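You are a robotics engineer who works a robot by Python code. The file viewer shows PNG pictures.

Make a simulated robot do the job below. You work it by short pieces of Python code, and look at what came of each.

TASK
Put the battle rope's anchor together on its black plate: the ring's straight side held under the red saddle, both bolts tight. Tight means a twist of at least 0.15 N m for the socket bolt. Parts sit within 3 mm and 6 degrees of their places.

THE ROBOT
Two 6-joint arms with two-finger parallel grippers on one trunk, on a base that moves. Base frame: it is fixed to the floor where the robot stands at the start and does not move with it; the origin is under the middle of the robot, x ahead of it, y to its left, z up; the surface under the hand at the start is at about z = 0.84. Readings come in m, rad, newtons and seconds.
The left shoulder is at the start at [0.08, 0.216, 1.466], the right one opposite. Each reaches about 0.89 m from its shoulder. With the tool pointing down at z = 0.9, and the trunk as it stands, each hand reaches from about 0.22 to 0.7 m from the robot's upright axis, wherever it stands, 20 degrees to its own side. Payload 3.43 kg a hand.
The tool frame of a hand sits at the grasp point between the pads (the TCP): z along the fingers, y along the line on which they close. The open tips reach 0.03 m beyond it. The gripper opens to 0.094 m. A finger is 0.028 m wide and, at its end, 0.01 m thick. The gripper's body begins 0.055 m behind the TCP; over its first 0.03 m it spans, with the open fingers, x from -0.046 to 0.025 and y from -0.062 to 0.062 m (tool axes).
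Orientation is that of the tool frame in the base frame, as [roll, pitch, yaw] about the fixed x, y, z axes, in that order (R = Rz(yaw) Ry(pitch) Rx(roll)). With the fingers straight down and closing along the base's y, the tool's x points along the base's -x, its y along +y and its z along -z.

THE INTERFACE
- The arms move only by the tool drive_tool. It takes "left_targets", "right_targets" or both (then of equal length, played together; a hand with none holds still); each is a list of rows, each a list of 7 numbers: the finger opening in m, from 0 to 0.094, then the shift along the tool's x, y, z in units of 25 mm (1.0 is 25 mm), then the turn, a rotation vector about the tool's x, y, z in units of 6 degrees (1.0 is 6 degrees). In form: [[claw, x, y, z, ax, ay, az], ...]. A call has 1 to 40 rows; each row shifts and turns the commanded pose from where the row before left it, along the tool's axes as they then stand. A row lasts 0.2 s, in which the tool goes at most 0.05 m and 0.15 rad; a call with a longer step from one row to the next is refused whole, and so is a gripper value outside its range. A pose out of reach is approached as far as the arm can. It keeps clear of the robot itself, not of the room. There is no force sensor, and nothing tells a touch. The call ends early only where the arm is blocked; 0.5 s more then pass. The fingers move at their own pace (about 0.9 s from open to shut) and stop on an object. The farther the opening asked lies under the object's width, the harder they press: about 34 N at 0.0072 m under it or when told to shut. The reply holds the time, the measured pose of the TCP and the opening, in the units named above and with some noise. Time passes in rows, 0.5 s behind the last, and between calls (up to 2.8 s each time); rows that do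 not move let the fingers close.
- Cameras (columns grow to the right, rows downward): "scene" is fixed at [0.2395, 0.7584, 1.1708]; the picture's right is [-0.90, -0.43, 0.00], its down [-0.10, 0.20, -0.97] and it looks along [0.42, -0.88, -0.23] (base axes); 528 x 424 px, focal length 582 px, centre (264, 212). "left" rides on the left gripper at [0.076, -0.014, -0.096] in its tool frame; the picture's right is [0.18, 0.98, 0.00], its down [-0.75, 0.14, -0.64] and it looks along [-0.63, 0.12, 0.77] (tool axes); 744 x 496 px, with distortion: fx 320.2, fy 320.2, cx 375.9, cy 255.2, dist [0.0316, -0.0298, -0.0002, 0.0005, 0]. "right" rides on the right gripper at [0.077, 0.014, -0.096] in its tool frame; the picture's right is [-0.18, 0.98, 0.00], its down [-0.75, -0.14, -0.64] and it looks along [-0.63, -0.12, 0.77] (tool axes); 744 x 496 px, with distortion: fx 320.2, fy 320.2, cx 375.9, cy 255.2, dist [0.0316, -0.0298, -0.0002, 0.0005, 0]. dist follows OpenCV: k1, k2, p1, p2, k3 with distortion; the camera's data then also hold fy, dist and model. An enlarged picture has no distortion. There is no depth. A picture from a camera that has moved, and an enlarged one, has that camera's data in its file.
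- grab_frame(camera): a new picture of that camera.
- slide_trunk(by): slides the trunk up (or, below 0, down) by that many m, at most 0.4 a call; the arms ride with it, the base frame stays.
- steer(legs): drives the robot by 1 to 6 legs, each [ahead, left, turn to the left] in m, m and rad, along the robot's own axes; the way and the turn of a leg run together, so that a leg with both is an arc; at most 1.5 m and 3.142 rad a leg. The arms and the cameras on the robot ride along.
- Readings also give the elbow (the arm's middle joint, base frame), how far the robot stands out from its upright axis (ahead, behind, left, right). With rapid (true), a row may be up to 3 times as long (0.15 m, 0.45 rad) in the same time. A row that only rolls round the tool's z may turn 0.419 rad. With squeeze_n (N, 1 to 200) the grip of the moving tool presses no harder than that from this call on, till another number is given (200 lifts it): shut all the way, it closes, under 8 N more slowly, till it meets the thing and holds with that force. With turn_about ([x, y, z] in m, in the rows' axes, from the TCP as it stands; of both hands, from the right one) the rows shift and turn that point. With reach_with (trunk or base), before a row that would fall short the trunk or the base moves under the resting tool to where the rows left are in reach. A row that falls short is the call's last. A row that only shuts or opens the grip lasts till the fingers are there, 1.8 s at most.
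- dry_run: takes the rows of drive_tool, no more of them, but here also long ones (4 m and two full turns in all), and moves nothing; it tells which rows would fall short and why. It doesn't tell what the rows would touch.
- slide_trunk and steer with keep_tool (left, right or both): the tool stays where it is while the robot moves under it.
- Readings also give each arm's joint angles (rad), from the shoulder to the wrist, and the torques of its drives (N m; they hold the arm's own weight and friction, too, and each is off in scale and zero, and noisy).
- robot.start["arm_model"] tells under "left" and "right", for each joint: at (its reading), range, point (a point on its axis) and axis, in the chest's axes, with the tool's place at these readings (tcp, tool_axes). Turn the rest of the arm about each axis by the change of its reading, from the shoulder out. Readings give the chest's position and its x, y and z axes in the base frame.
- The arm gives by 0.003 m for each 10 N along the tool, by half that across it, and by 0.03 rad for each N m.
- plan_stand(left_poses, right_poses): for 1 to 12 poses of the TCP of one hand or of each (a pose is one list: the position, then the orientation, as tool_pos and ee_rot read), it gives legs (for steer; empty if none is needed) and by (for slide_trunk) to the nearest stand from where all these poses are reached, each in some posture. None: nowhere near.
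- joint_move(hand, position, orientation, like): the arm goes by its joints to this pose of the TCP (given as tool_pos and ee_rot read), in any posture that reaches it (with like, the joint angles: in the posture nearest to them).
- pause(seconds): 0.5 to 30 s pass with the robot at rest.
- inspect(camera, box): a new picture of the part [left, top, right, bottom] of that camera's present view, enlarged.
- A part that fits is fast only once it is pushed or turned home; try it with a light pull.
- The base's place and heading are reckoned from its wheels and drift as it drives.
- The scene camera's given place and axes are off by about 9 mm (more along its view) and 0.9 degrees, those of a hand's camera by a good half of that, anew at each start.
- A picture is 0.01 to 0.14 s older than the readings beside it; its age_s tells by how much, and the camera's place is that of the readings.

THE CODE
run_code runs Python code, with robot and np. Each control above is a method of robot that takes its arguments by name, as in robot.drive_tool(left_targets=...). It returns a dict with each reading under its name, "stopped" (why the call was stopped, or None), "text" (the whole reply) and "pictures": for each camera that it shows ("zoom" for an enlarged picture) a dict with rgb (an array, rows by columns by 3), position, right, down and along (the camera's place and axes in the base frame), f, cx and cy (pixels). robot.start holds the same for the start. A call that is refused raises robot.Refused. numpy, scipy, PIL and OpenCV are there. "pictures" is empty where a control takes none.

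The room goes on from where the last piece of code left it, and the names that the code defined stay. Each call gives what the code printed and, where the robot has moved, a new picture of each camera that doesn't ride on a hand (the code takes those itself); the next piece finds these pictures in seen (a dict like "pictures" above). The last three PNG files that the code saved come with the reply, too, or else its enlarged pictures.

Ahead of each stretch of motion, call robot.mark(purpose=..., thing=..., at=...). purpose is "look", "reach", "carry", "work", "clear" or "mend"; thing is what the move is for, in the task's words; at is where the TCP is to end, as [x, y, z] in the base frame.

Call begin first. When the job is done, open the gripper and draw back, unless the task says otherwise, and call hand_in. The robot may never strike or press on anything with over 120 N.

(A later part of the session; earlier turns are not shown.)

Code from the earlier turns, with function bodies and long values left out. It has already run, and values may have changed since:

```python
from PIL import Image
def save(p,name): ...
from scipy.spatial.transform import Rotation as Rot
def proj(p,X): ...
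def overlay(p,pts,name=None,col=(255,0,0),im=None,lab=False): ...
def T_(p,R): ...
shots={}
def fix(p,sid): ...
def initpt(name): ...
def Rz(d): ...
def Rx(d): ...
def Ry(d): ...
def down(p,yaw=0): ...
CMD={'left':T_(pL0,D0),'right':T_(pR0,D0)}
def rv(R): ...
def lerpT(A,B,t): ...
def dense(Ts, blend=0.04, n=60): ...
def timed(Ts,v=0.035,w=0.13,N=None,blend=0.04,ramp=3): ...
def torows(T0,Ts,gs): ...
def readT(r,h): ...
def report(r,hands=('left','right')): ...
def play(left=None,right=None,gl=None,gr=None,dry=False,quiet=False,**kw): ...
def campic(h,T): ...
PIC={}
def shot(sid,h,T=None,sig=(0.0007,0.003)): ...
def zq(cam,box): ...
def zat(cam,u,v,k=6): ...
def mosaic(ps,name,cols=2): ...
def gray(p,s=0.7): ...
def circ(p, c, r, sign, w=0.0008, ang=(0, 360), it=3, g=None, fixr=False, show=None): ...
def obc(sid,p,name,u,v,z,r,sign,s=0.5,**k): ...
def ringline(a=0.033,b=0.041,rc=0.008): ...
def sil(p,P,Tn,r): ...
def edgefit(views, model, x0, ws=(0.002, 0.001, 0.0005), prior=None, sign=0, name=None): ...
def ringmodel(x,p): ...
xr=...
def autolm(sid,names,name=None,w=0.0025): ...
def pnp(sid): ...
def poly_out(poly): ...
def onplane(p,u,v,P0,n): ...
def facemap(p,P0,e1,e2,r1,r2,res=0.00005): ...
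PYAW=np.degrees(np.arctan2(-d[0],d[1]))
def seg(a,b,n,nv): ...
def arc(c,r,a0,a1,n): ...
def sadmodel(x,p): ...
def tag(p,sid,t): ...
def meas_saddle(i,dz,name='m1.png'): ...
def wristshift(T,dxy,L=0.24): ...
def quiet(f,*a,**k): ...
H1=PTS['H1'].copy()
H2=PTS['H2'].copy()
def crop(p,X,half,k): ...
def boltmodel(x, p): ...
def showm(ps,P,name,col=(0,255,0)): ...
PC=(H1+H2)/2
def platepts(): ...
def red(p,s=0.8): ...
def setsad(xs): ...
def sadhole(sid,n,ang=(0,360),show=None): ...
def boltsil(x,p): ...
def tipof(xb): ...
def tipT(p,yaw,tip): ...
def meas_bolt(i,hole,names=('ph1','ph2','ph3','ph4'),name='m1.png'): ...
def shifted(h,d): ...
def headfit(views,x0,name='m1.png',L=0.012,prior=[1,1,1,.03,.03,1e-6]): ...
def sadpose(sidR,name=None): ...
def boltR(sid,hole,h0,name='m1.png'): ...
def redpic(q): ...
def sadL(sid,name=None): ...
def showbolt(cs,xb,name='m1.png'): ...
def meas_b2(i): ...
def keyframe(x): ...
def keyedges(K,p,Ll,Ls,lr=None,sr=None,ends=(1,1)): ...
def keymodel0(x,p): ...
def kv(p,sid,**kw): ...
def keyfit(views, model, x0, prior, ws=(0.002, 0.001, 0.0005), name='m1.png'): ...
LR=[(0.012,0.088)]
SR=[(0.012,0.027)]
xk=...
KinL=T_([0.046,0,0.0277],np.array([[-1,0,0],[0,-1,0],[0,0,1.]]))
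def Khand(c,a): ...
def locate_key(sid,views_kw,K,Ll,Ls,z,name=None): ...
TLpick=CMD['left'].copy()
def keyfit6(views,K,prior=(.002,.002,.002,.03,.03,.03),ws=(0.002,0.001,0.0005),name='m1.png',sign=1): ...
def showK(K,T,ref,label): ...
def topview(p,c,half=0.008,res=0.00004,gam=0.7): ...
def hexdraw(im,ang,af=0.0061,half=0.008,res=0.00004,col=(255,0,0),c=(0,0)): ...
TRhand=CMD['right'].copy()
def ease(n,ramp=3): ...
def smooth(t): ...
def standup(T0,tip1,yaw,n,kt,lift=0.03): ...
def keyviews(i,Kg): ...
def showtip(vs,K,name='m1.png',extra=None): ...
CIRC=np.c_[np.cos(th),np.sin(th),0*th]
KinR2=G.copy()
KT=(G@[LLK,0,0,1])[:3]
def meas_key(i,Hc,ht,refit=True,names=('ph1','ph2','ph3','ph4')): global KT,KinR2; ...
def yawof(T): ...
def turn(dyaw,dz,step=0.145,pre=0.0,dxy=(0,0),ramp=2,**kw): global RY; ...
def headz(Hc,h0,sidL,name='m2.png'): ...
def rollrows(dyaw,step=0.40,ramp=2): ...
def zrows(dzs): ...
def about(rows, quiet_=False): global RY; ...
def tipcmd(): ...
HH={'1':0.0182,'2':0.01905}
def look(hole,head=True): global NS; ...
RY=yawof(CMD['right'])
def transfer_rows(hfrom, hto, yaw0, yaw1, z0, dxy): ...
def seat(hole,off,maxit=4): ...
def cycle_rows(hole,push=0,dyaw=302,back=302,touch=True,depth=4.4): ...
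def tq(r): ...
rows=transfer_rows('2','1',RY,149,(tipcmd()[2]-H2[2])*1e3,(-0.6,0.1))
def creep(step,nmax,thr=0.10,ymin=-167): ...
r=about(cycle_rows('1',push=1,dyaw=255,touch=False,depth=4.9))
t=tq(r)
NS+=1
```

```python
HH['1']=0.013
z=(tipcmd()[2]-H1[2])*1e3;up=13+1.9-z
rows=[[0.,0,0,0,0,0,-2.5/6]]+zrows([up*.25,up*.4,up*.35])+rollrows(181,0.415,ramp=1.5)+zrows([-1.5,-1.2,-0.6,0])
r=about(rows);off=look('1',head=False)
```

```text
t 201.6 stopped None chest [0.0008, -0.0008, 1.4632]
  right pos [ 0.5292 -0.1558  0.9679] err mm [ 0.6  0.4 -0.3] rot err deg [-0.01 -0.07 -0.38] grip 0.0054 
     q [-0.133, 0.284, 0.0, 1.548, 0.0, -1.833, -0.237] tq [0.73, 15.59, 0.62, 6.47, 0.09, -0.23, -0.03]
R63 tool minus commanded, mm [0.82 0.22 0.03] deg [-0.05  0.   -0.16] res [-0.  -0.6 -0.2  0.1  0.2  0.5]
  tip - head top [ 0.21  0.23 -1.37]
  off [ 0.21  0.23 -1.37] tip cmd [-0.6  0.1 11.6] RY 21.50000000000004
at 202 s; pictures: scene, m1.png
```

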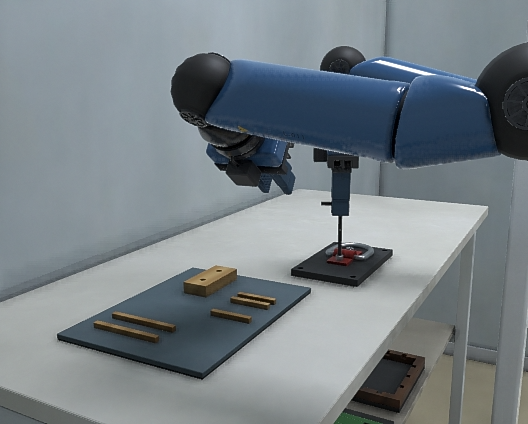

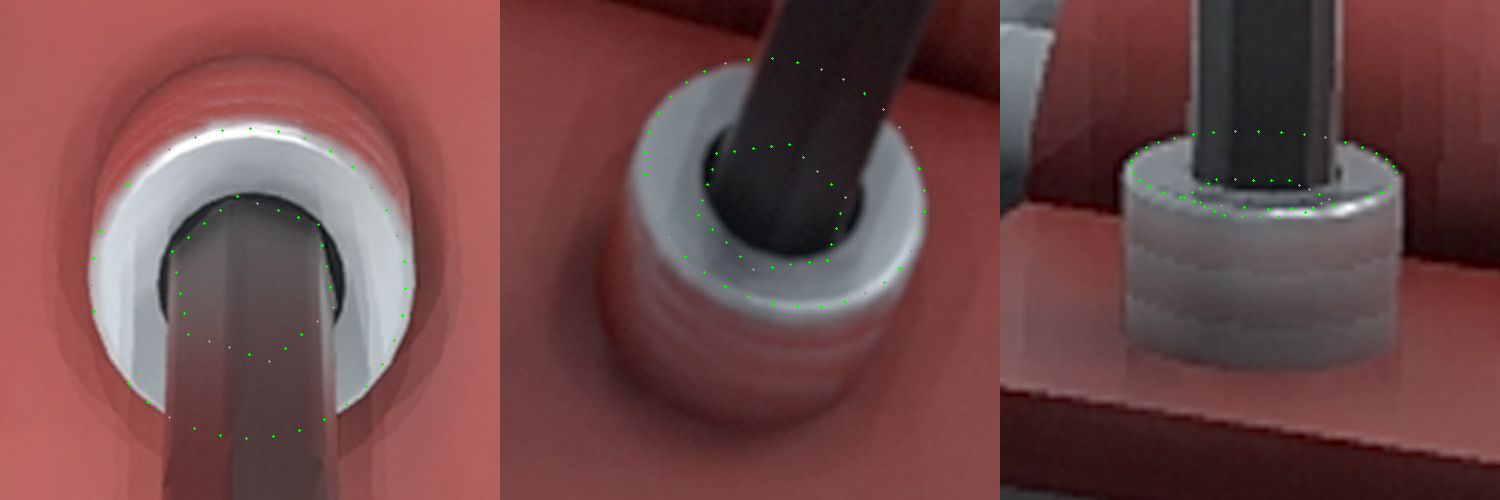

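```python
r=about(zrows([-1.2,-1.1,-0.5])+[[0.,0,0,0,0,0,3/6]]*3);tq(r)
hit=creep(5,4,thr=0.29)
NS+=1;Kg=meas_key(NS,H1,0.013,refit=False)
```

```text
t 203.1 stopped None chest [0.0004, -0.0008, 1.4633]
  right pos [ 0.5302 -0.1552  0.9656] err mm [1.5 1.1 0.2] rot err deg [-0.18  0.14  0.25] grip 0.0054 
     q [-0.133, 0.284, 0.0, 1.538, -0.002, -1.824, -0.091] tq [0.52, 15.21, 1.19, 6.4, -0.14, 0.37, 0.17]
   yaw 12.5  wrist torque 0.17  grip 5.4  lag 0.25 deg  other [0.52, 15.21, 1.19, 6.4, -0.14, 0.37]
   yaw 7.5  wrist torque 0.31  grip 5.6  lag 0.67 deg  other [0.3, 16.95, 0.65, 7.33, -0.13, 0.27]
None
R64 tool minus commanded, mm [0.99 0.1  0.3 ] deg [-0.32  0.01  0.95] res [ 0.1 -0.9  0.1  0.5 -0.3  0.   0.1  0.4]
  tip - head top [ 0.38 -0.37 -3.9 ]
at 204 s; pictures: scene, m1.png
```

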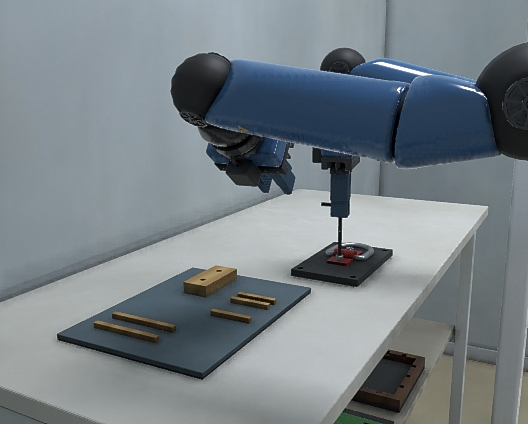

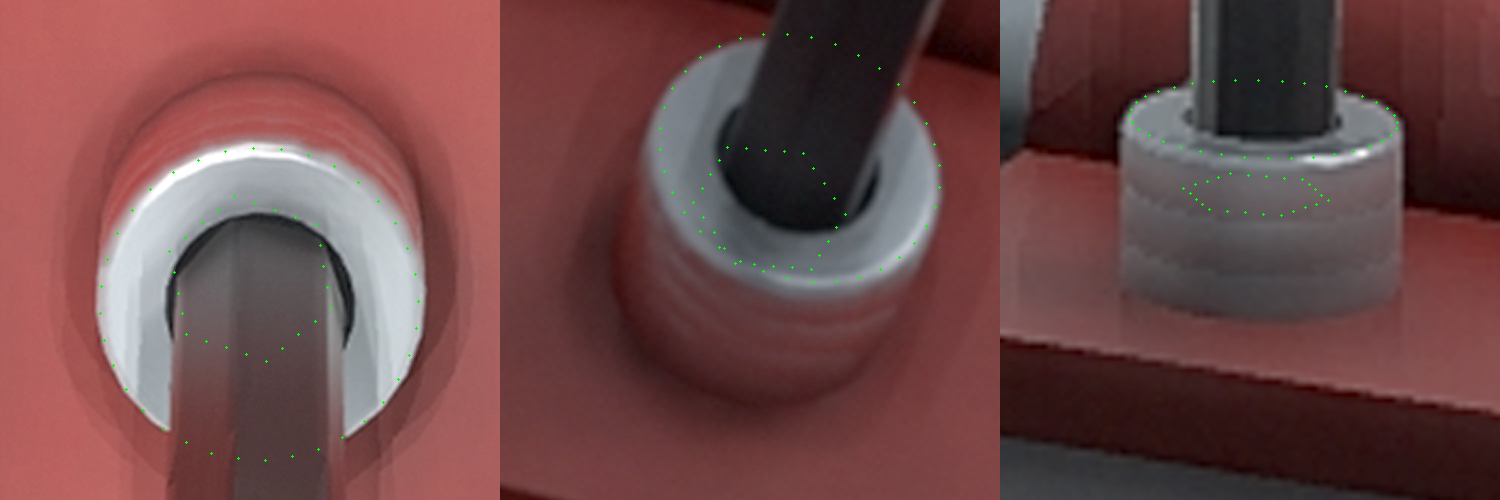

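```python
robot.mark(purpose='carry',thing='hex key',at=list(map(float,TRhand[:3,3])))
T0_=CMD['right'].copy();tip0=tipcmd().copy()
pre=[tipT(tip0,RY+2,KT),tipT(tip0,RY+4,KT)]+[tipT(tip0+[0,0,dz],RY+4,KT) for dz in(0.0015,0.005,0.011)]
Ts=pre[-1];tipe=(TRhand@np.r_[KT,1])[:3];tips_=(Ts@np.r_[KT,1])[:3];pr=list(pre)
for t in ease(11,2.5):
    R=lerpT(Ts,TRhand,smooth(t))[:3,:3];p=tips_+(tipe-tips_)*smooth(t);p[2]=tips_[2]+(tipe[2]-tips_[2])*(1-(1-t)**1.7)
    pr.append(T_(p-R@KT,R))
for T in pr[4:]: print(np.round((T@np.r_[KT,1])[:3],3),end=' ')
rows=torows(CMD['right'],pr,[0]*len(pr));print('max turn',max(np.linalg.norm(w[4:]) for w in rows)*np.radians(6))
a=robot.dry_run(right_targets=rows)['text'];print(a)
if a=='every row is in reach':
    r=play(right=pr+[pr[-1]])
    shot('L70','left');shot('R70','right');ZL70=zat('left',380,150,2.5);ZR70=zat('right',372,170,3);ZS70=zat('scene',345,255,6)
    mosaic([PIC['L70'],ZL70,ZR70,ZS70],'m1.png')
```

```text
[ 0.528 -0.157  0.874] [ 0.528 -0.156  0.878] [ 0.529 -0.152  0.886] [ 0.533 -0.138  0.897] [ 0.538 -0.118  0.908] [ 0.544 -0.094  0.917] [ 0.55  -0.068  0.924] [ 0.556 -0.045  0.931] [ 0.561 -0.026  0.936] [ 0.564 -0.013  0.939] [ 0.565 -0.01   0.94 ] [ 0.565 -0.009  0.94 ] max turn 0.10953930311729448
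every row is in reach
t 207.2 stopped None chest [0.0006, -0.0008, 1.4633]
  right pos [ 0.5655 -0.0664  1.0239] err mm [ 0.3  1.5 -0.2] rot err deg [-0.02 -0.13  0.02] grip 0.0054 
     q [-0.063, 0.384, 0.0, 1.461, 0.62, -1.749, 0.211] tq [0.13, 16.77, 0.7, 6.74, 0.52, 0.0, -0.04]
at 207 s; pictures: scene, m1.png
```

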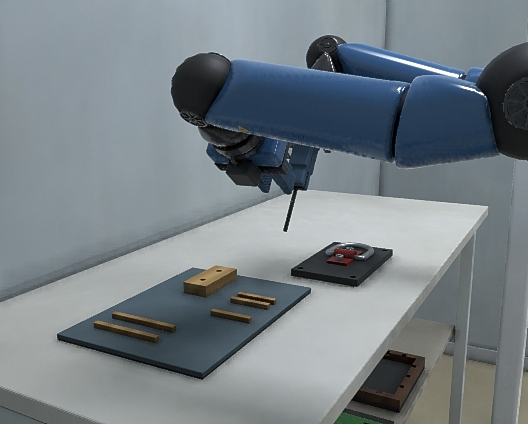

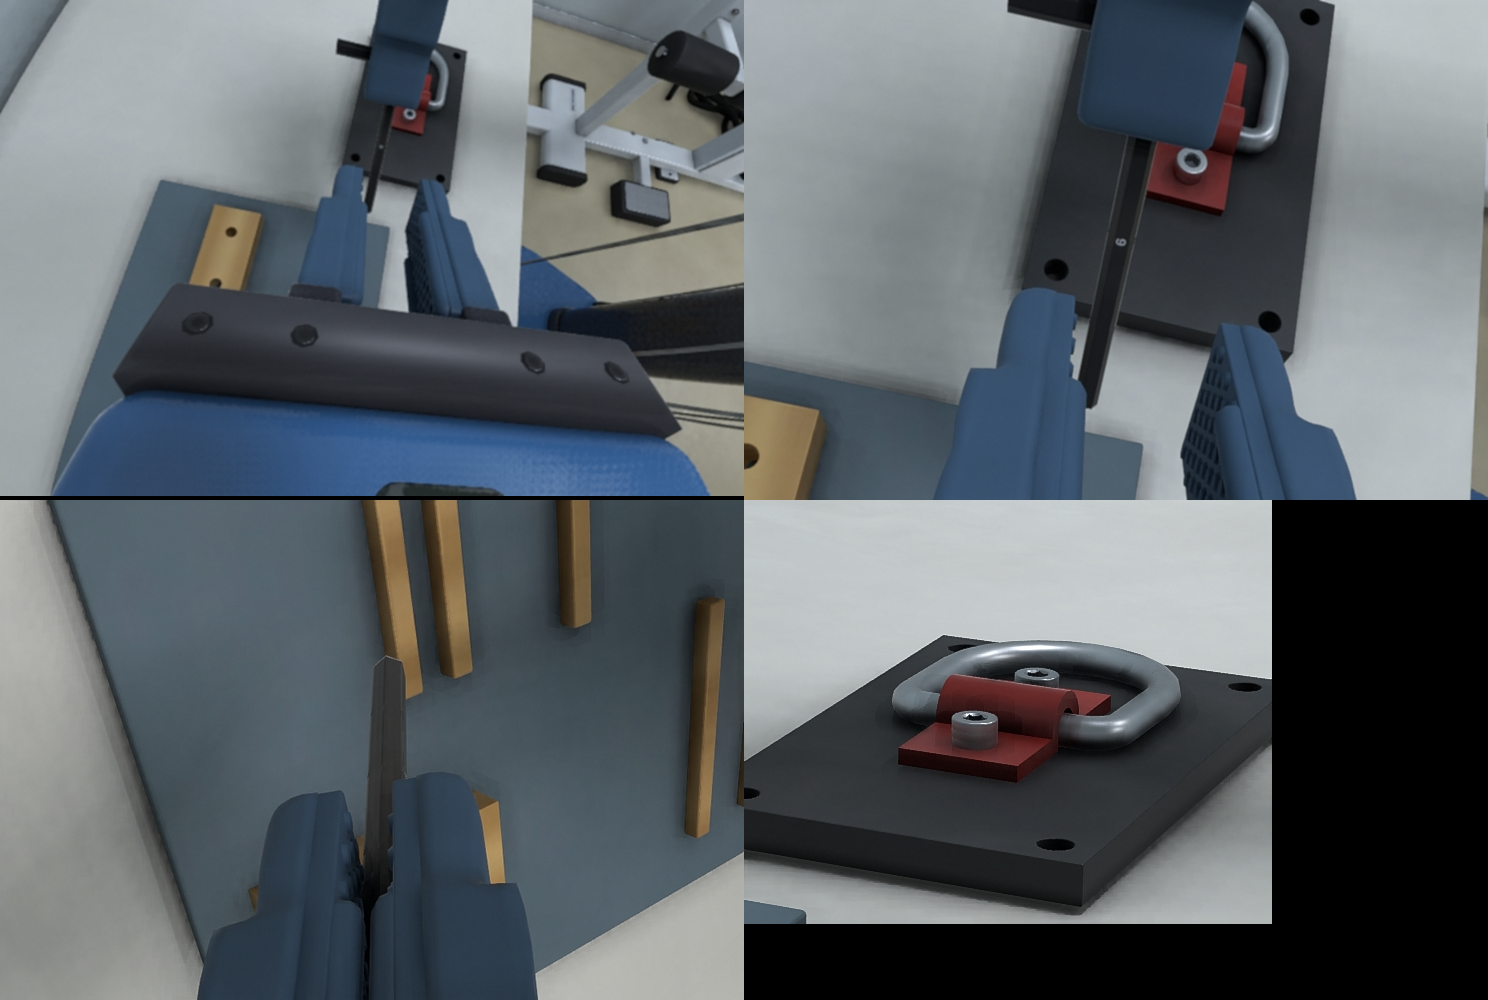

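```python
quiet(autolm,'L70',['ph1','ph3','ph4'],w=0.003);pnp('L70')
vL=(fix(zat('left',420,95,5),'L70'),None)
xr4,e=edgefit([(fix(ZS70,'S'),None)],ringmodel,[PC[0]+0.001,PC[1],PC[2]+0.005,np.radians(PYAW),xr[4],xr[5],xr[6],0.0],prior=[1,1,1e-5,1,1e-5,1e-5,1e-5,1e-4],name='m1.png')
print('ring off mm',np.round((xr4[:3]-PC)*1e3,2),'yaw',np.degrees(xr4[3])-PYAW,e)
# far socket after tightening, from the right camera at the near bolt
ims=[]
for sid in('R61','R63'):
    q=fix(PIC[sid],sid);ims.append(hexdraw(topview(q,H2+[0,0,0.013],gam=1.3),31))
Image.fromarray(np.hstack(ims)).save('m2.png')
Kg=shots['R70']['T']@KinR2
vs=[kv(ZL70,'L70',lr=[(0.03,0.08)],sr=[(0.02,0.031)],ends=(1,1)),kv(ZR70,'R70',lr=[(0.05,0.089)],sr=[],ends=(1,0)),kv(zat('scene',292,210,6),'S',lr=[(0.04,0.089)],sr=[],ends=(1,0))]
Kf,e=keyfit6(vs,Kg,prior=(.001,.001,.001,.01,.005,.01),ws=(0.0015,0.0007,0.0004),name='m3.png',sign=0);showK(Kf,shots['L70']['T'],KinL,'in left');print(e)
```

```text
L70 tool minus commanded, mm [-0.77 -0.45  0.51] deg [-0.08  0.22 -0.01] res [-0.3  0.2 -0.   0.2  0.6 -0.6]
ring off mm [0.96 0.22 5.  ] yaw -1.4713126898260946 0.06074655721460424
in left corner [45.58 -0.83 94.35] tip [-45.    -2.47  93.39] rot vs ref (tool axes, deg) [-0.18 -0.61  1.04]
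0.10838949970891963
at 207 s; pictures: m1.png, m2.png, m3.png
```

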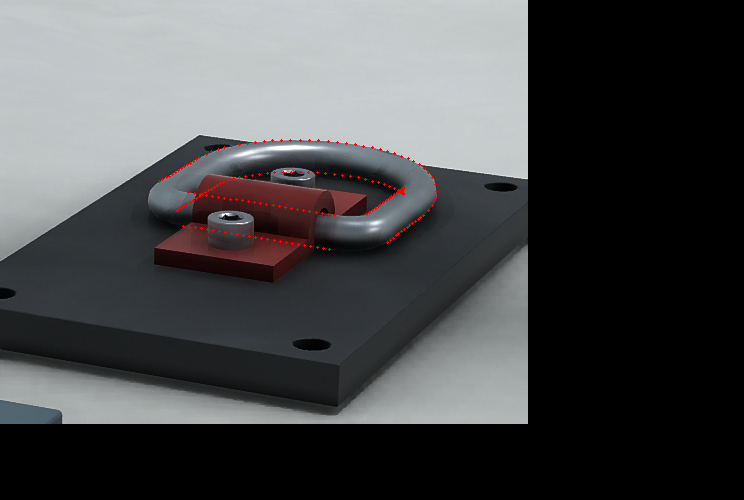

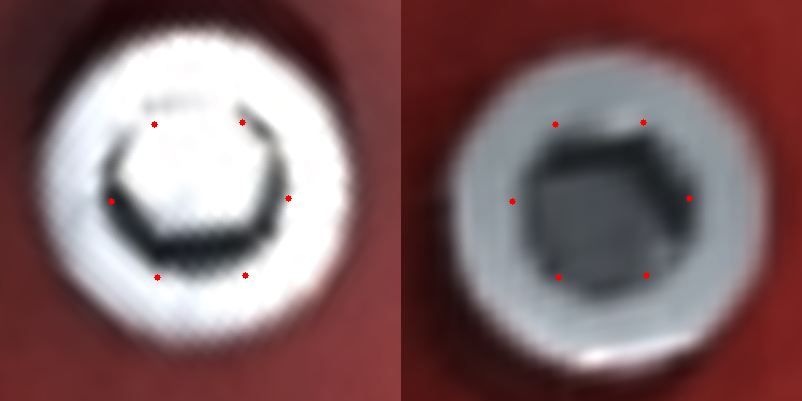

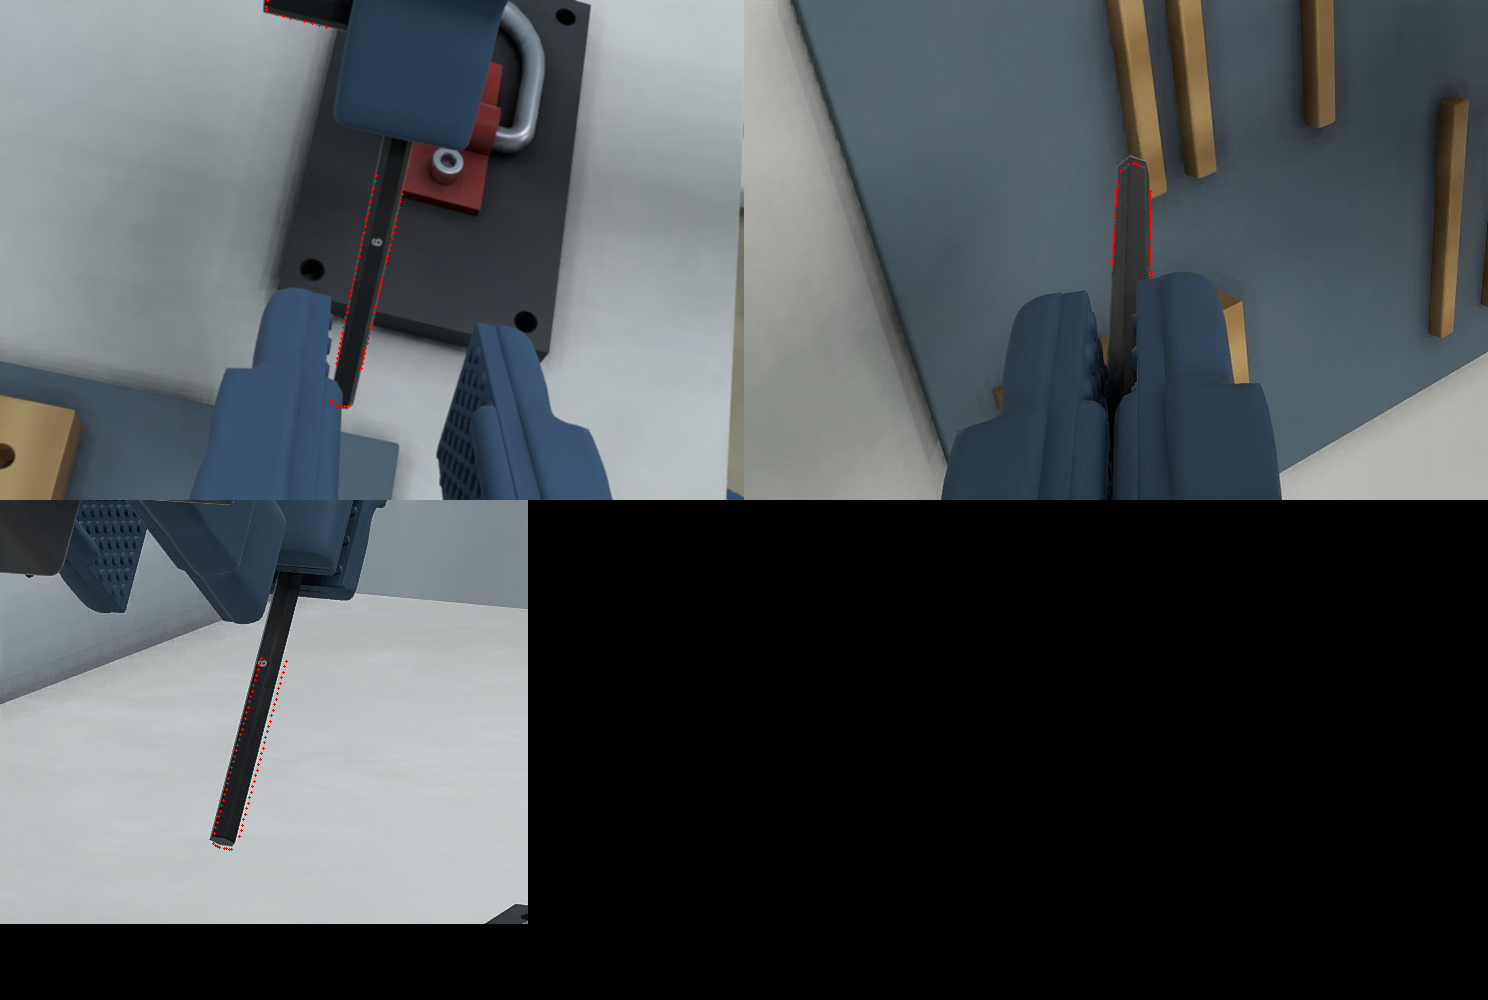

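```python
T1=CMD['left']@T_([-0.0003,-0.0015,0.0665],Rot.from_rotvec(np.radians([0,-0.3,0.7])).as_matrix())
robot.mark(purpose='reach',thing='hex key',at=list(map(float,T1[:3,3])))
pl=timed([CMD['left'],T1],v=0.016,ramp=2.5)
r=play(left=pl,gl=0.020)
shot('L71','left');shot('R71','right');ZL71=zat('left',380,160,3);ZR71=zat('right',380,170,3)
fp=np.array([[sx*0.0137,sy*(0.01+0.0009),0.0299] for sy in(-1,1) for sx in(1,-1)]);Tl=CMD['left']
mosaic([ZL71,overlay(fix(ZR71,'R71'),fp@Tl[:3,:3].T+Tl[:3,3])],'m1.png')
```

```text
t 208.9 stopped None chest [0.0007, -0.0008, 1.4633]
  left pos [ 0.5686 -0.0146  0.9936] err mm [ 2.1 -2.6  1.5] rot err deg [0.09 0.05 0.2 ] grip 0.0197 
     q [-0.129, 0.391, 0.0, 1.196, 0.948, -1.473, 1.651] tq [0.3, 16.22, 0.41, 7.79, 0.83, 0.18, 0.09]
at 209 s; pictures: scene, m1.png
```

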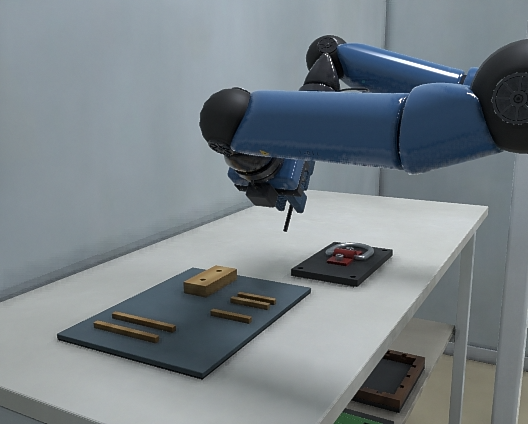

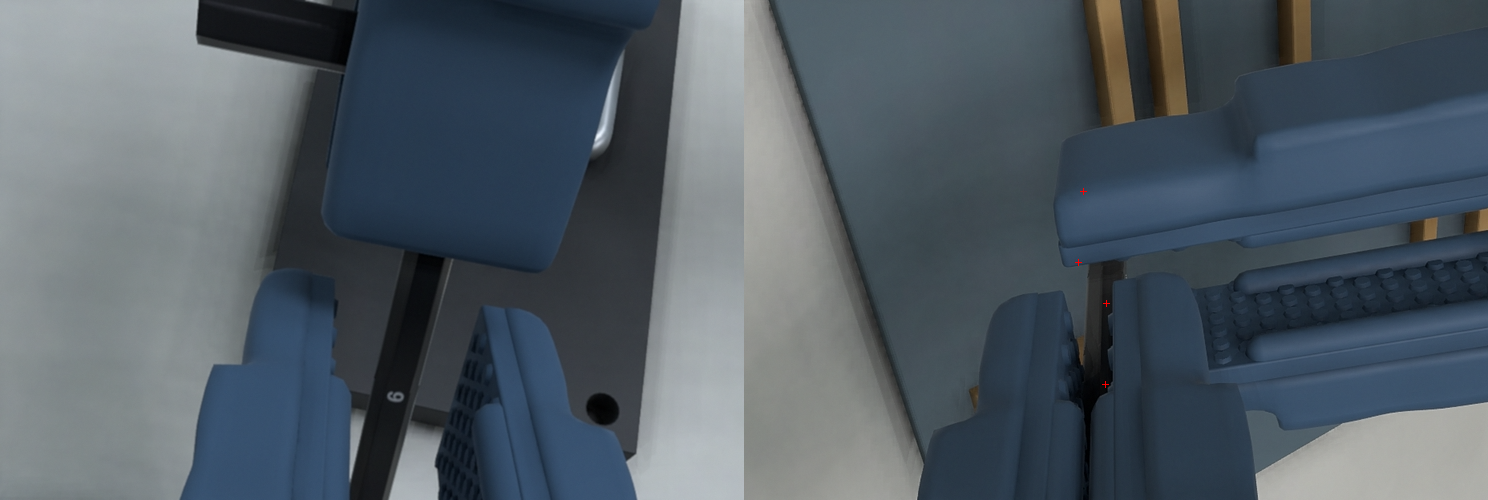

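```python
T1=CMD['left']@T_([0,0,-0.0008],np.eye(3))
r=play(left=[T1,T1],gl=[0.016,0.0])
if 0.004<r['left_grip_width']<0.0075:
    robot.mark(purpose='clear',thing='hex key',at=list(map(float,(CMD['right']@[0,0,-0.06,1])[:3])))
    r=play(right=[CMD['right']],gr=0.028)
shot('L72','left');shot('R72','right');mosaic([zat('left',370,150,3),zat('right',380,170,3)],'m1.png')
```

```text
t 209.7 stopped None chest [0.0008, -0.0008, 1.4633]
  left pos [ 0.5663 -0.0122  0.9932] err mm [-0.2 -0.9  0.6] rot err deg [0.09 0.12 0.22] grip 0.0057 
     q [-0.126, 0.391, 0.0, 1.196, 0.948, -1.477, 1.649] tq [0.38, 16.76, 0.1, 7.34, 0.78, 0.49, 0.01]
t 210.6 stopped None chest [0.0007, -0.0008, 1.4633]
  right pos [ 0.5658 -0.0685  1.0248] err mm [ 0.6 -0.6  0.7] rot err deg [-0.02 -0.13 -0.15] grip 0.0282 
     q [-0.063, 0.38, 0.0, 1.466, 0.62, -1.749, 0.209] tq [0.55, 17.89, 0.36, 6.69, 0.57, 0.03, -0.05]
at 211 s; pictures: scene, m1.png
```

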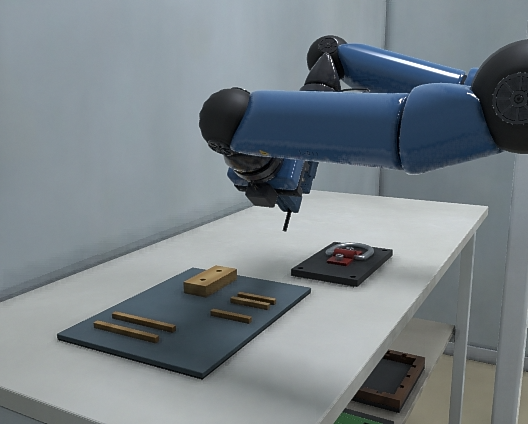

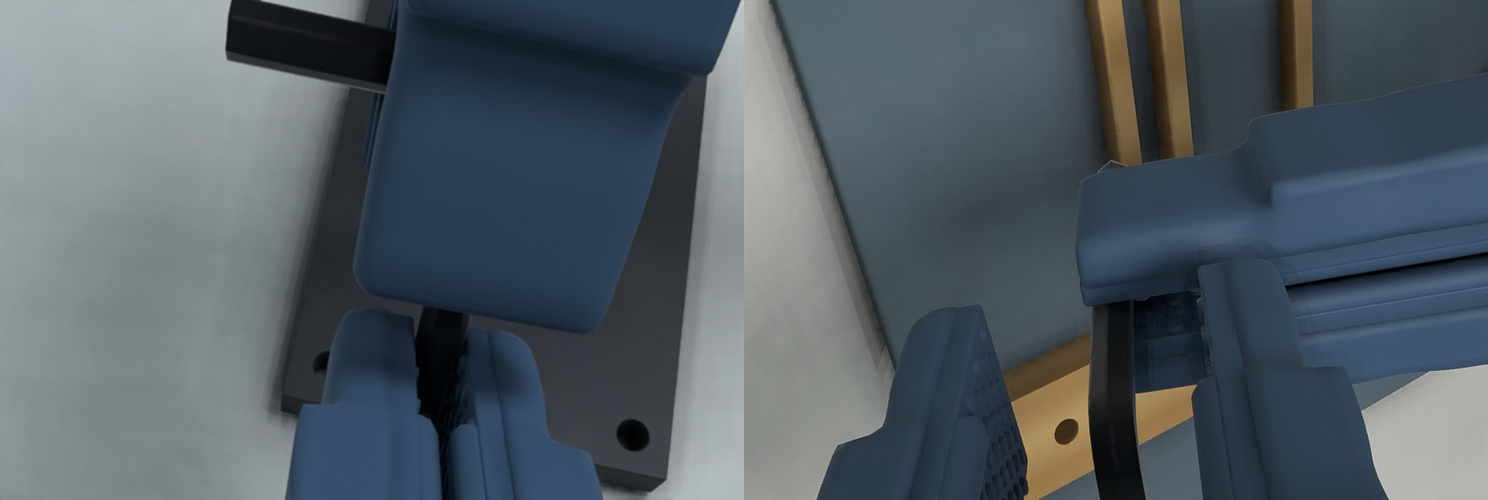

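```python
Tup=TLpick.copy();Tup[2,3]+=0.135
robot.mark(purpose='carry',thing='hex key',at=list(map(float,TLpick[:3,3])))
Tm=lerpT(Tup,CMD['left'],0.35);Tm[:3,3]+=[-0.05,0.01,0.012]
pl=[CMD['left']]*3+timed([CMD['left'],Tm,Tup],v=0.03,w=0.14,ramp=3,blend=0.06)
TRrest=down([0.60,-0.25,1.055],0)
pr=timed([CMD['right'],CMD['right']@T_([0,0,-0.055],np.eye(3)),TRrest],v=0.022,w=0.1,ramp=2,blend=0.02)
gr=[0.028]*4+list(np.linspace(0.04,0.094,6))
n=len(pl);a=robot.dry_run(left_targets=torows(CMD['left'],pl,[0]*n),right_targets=torows(CMD['right'],pr+[pr[-1]]*(n-len(pr)),[0.03]*n))['text'];print(n,len(pr),a)
for i in range(8): print(np.round((np.linalg.inv(pr[i])@pl[i]@KinL)[:3,3]*1e3,1),end=' ')
if a=='every row is in reach':
    r=play(left=pl,right=pr,gr=gr)
    if not r['stopped'] and r['left_grip_width']>0.004:
        r=robot.slide_trunk(by=-0.12)
        for h in CMD: CMD[h][2,3]-=0.12
        report(r)
    shot('L73','left');ZL73=zat('left',370,150,3);ZS73=zat('scene',172,295,6);mosaic([ZL73,ZS73],'m1.png')
```

```text
22 12 every row is in reach
[-0.7  0.4 19.5] [-0.7  0.4 36.7] [-0.4  1.7 56.9] [ 3.4 17.7 73.6] [10.  45.9 81.8] [17.8 78.9 86.9] [ 25.7 114.3  88.1] [ 33.2 151.   84.7] t 215.5 stopped None chest [0.0009, -0.0008, 1.4632]
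  left pos [0.6984 0.1163 1.0155] err mm [ 1.6 -0.4  1.5] rot err deg [-0.09 -0.08 -0.05] grip 0.0057 
     q [-0.159, 0.918, 0.0, 0.6, 0.0, -1.518, -0.36] tq [-0.32, 22.77, 0.15, 7.68, -0.16, -0.06, 0.04]
  right pos [ 0.601  -0.2518  1.0547] err mm [ 1.  -1.8 -0.3] rot err deg [ 0.03 -0.23 -0.15] grip 0.0941 
     q [0.07, 0.525, 0.0, 1.449, 0.002, -1.97, -0.066] tq [0.16, 20.01, 0.3, 6.05, 0.08, -0.19, -0.08]
t 217.5 stopped None chest [0.0005, 0.0001, 1.3485]
  left pos [0.6985 0.117  0.8953] err mm [1.7 0.3 1.3] rot err deg [-0.08  0.05  0.06] grip 0.0057 
     q [-0.159, 0.922, 0.0, 0.583, 0.002, -1.506, -0.36] tq [0.16, 23.05, -0.15, 7.04, -0.09, 0.09, 0.04]
  right pos [ 0.601  -0.2515  0.9363] err mm [ 1.  -1.5  1.3] rot err deg [ 0.03 -0.23 -0.15] grip 0.0941 
     q [0.07, 0.524, 0.0, 1.442, 0.002, -1.962, -0.066] tq [0.12, 19.25, 0.06, 6.11, 0.05, 0.02, -0.02]
at 218 s; pictures: scene, m1.png
```

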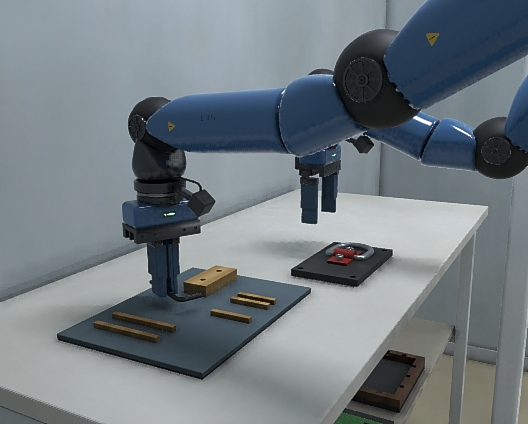

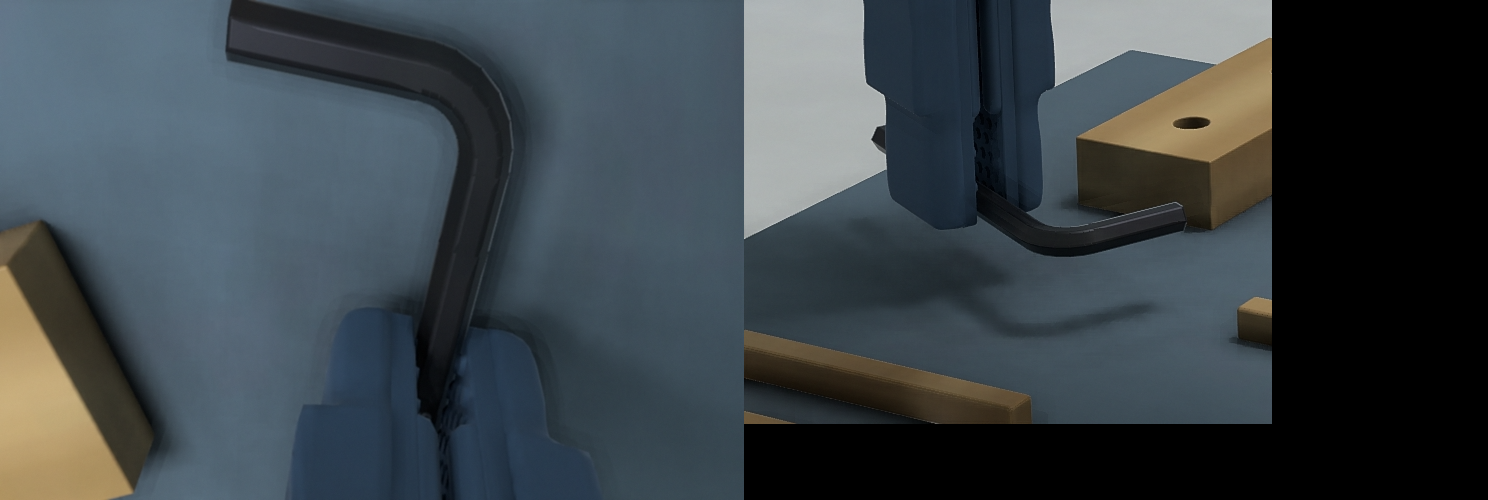

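```python
T1=shifted('left',[-0.3,0,-15.7])
r=play(left=timed([CMD['left'],T1],v=0.006,ramp=2))
robot.mark(purpose='clear',thing='hex key',at=list(map(float,T1[:3,3]+[0,0,0.12])))
r=play(left=[CMD['left']],gl=0.024)
pl=timed([CMD['left'],shifted('left',[-8,0,45])],v=0.014,ramp=2)
r=play(left=pl,gl=[0.024,0.024,0.024,0.05,0.094,0.094][:len(pl)-1]+[0.094])
r=robot.slide_trunk(by=0.11)
for h in CMD: CMD[h][2,3]+=0.11
report(r)
shot('L74','left');shot('R74','right');ZS74=zat('scene',345,255,6);ZS74b=zat('scene',180,305,3)
mosaic([ZS74,ZS74b,PIC['L74'],PIC['R74']],'m1.png')
```

```text
t 218.7 stopped None chest [0.0004, 0.0005, 1.3438]
  left pos [0.698  0.116  0.8793] err mm [ 1.5 -0.7  1. ] rot err deg [-0.08  0.05  0.06] grip 0.0057 
     q [-0.159, 0.946, 0.0, 0.492, 0.002, -1.438, -0.36] tq [-1.07, 23.89, -0.35, 7.14, -0.12, -0.04, 0.05]
t 219.5 stopped None chest [0.0003, 0.0005, 1.3438]
  left pos [0.6984 0.1159 0.879 ] err mm [ 1.9 -0.8  0.7] rot err deg [-0.08  0.05  0.06] grip 0.0238 
     q [-0.159, 0.951, 0.0, 0.482, 0.002, -1.433, -0.36] tq [-0.62, 23.19, 0.23, 6.89, 0.0, 0.14, 0.03]
t 221.1 stopped None chest [0.0004, 0.0004, 1.3438]
  left pos [0.6899 0.1188 0.9232] err mm [ 1.4  2.1 -0.1] rot err deg [-0.06 -0.03  0.06] grip 0.0937 
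     q [-0.159, 0.852, 0.0, 0.819, 0.002, -1.669, -0.36] tq [-0.42, 23.13, -0.46, 7.3, -0.02, 0.15, 0.04]
t 223.0 stopped None chest [0.0017, 0.0001, 1.4563]
  left pos [0.6901 0.1172 1.0325] err mm [ 1.6  0.5 -0.8] rot err deg [-0.06 -0.03  0.06] grip 0.0937 
     q [-0.161, 0.852, 0.0, 0.815, 0.002, -1.665, -0.358] tq [-0.17, 23.39, 0.11, 8.07, -0.06, 0.02, -0.01]
  right pos [ 0.6006 -0.2515  1.0442] err mm [ 0.6 -1.5 -0.8] rot err deg [ 0.03 -0.23 -0.15] grip 0.0941 
     q [0.07, 0.522, 0.0, 1.447, 0.002, -1.965, -0.066] tq [-0.31, 19.85, 0.94, 6.52, 0.03, -0.4, -0.01]
at 223 s; pictures: scene, m1.png
```

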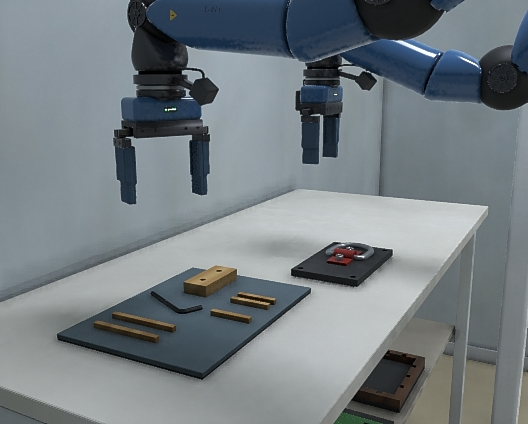

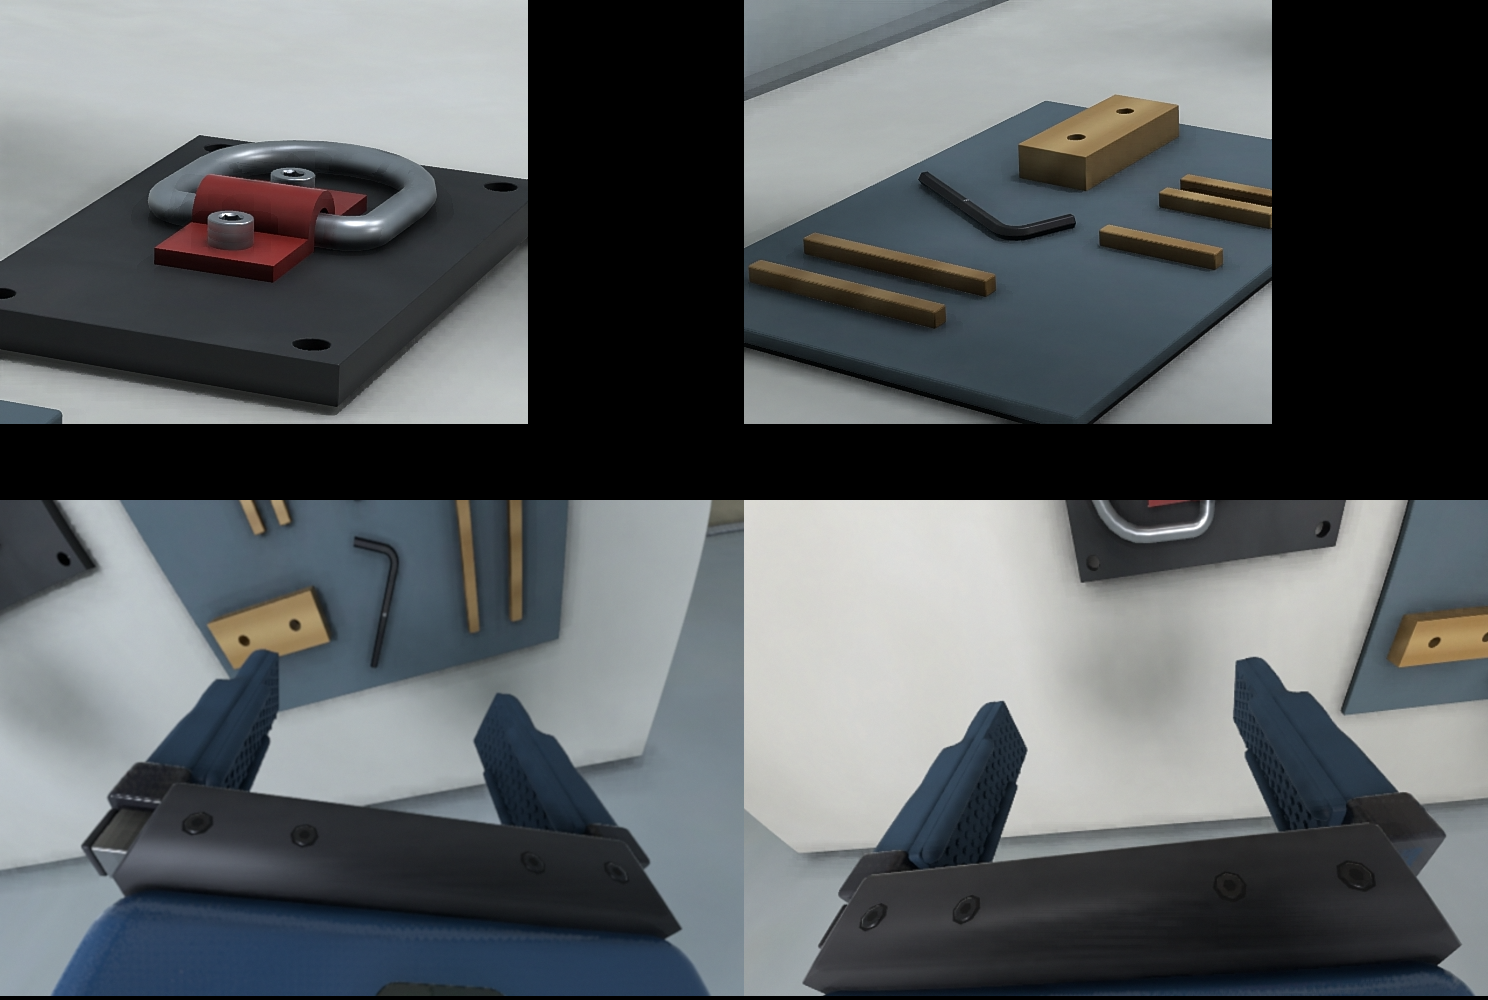

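```python
xs,e=edgefit([(tag(ZS74,'S','S'),None)],sadmodel,[PC[0]-.0003,PC[1]-.0003,PC[2]+0.005,0,0,np.radians(PYAW),0.018,0.039,0.005],prior=[1,1,1e-5,1e-4,1e-4,1,1e-5,1e-5,1e-5])
print('saddle off mm',np.round((xs[:3]-PC)*1e3,2),'yaw',round(np.degrees(xs[5])-PYAW,2))
x,e=edgefit([(fix(ZS74,'S'),None)],ringmodel,xr4,prior=[1,1,1e-5,1,1e-5,1e-5,1e-5,1e-4]);print('ring off mm',np.round((x[:3]-PC)*1e3,2),'yaw',round(np.degrees(x[3])-PYAW,2))
x,e=edgefit([kv(zat('scene',177,302,6),'S',lr=LR,sr=SR)],keymodel0,xk,ws=(0.002,0.001,0.0005),prior=[1,1,1e-5,1,1e-5,1e-5],sign=1);print('key moved mm',np.round((x[:3]-xk[:3])*1e3,1),'deg',round(np.degrees(x[3]-xk[3]),1))
c=crop(fix(ZS74,'S'),PC+[0,0,0.008],110,4)
showm([c],np.vstack([H+[0,0,0.013]+0.0063*CIRC for H in(H1,H2)]+[H1+[0,0,0.005]+0.0065*CIRC[4:22]]),'m1.png')
```

```text
saddle off mm [-0.37 -0.32  5.  ] yaw -0.13
ring off mm [0.93 0.23 5.  ] yaw -1.39
key moved mm [-0.2  0.   0. ] deg 0.0
at 223 s; pictures: m1.png
```

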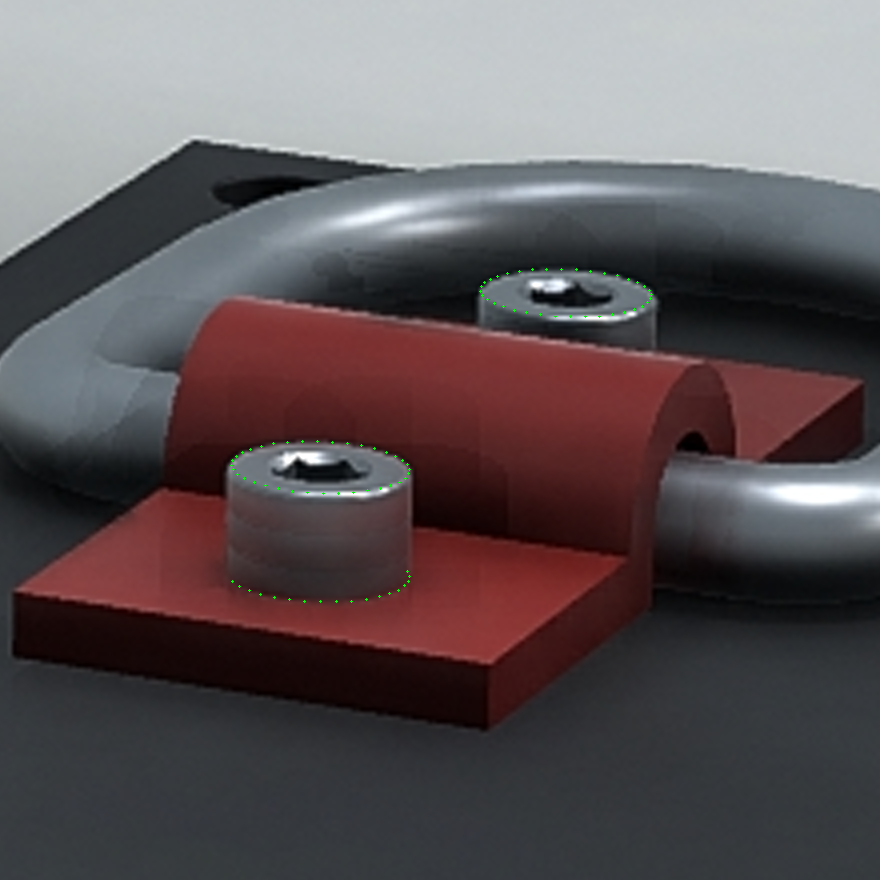

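Request:
hand_in()

```text
Handed in.
```

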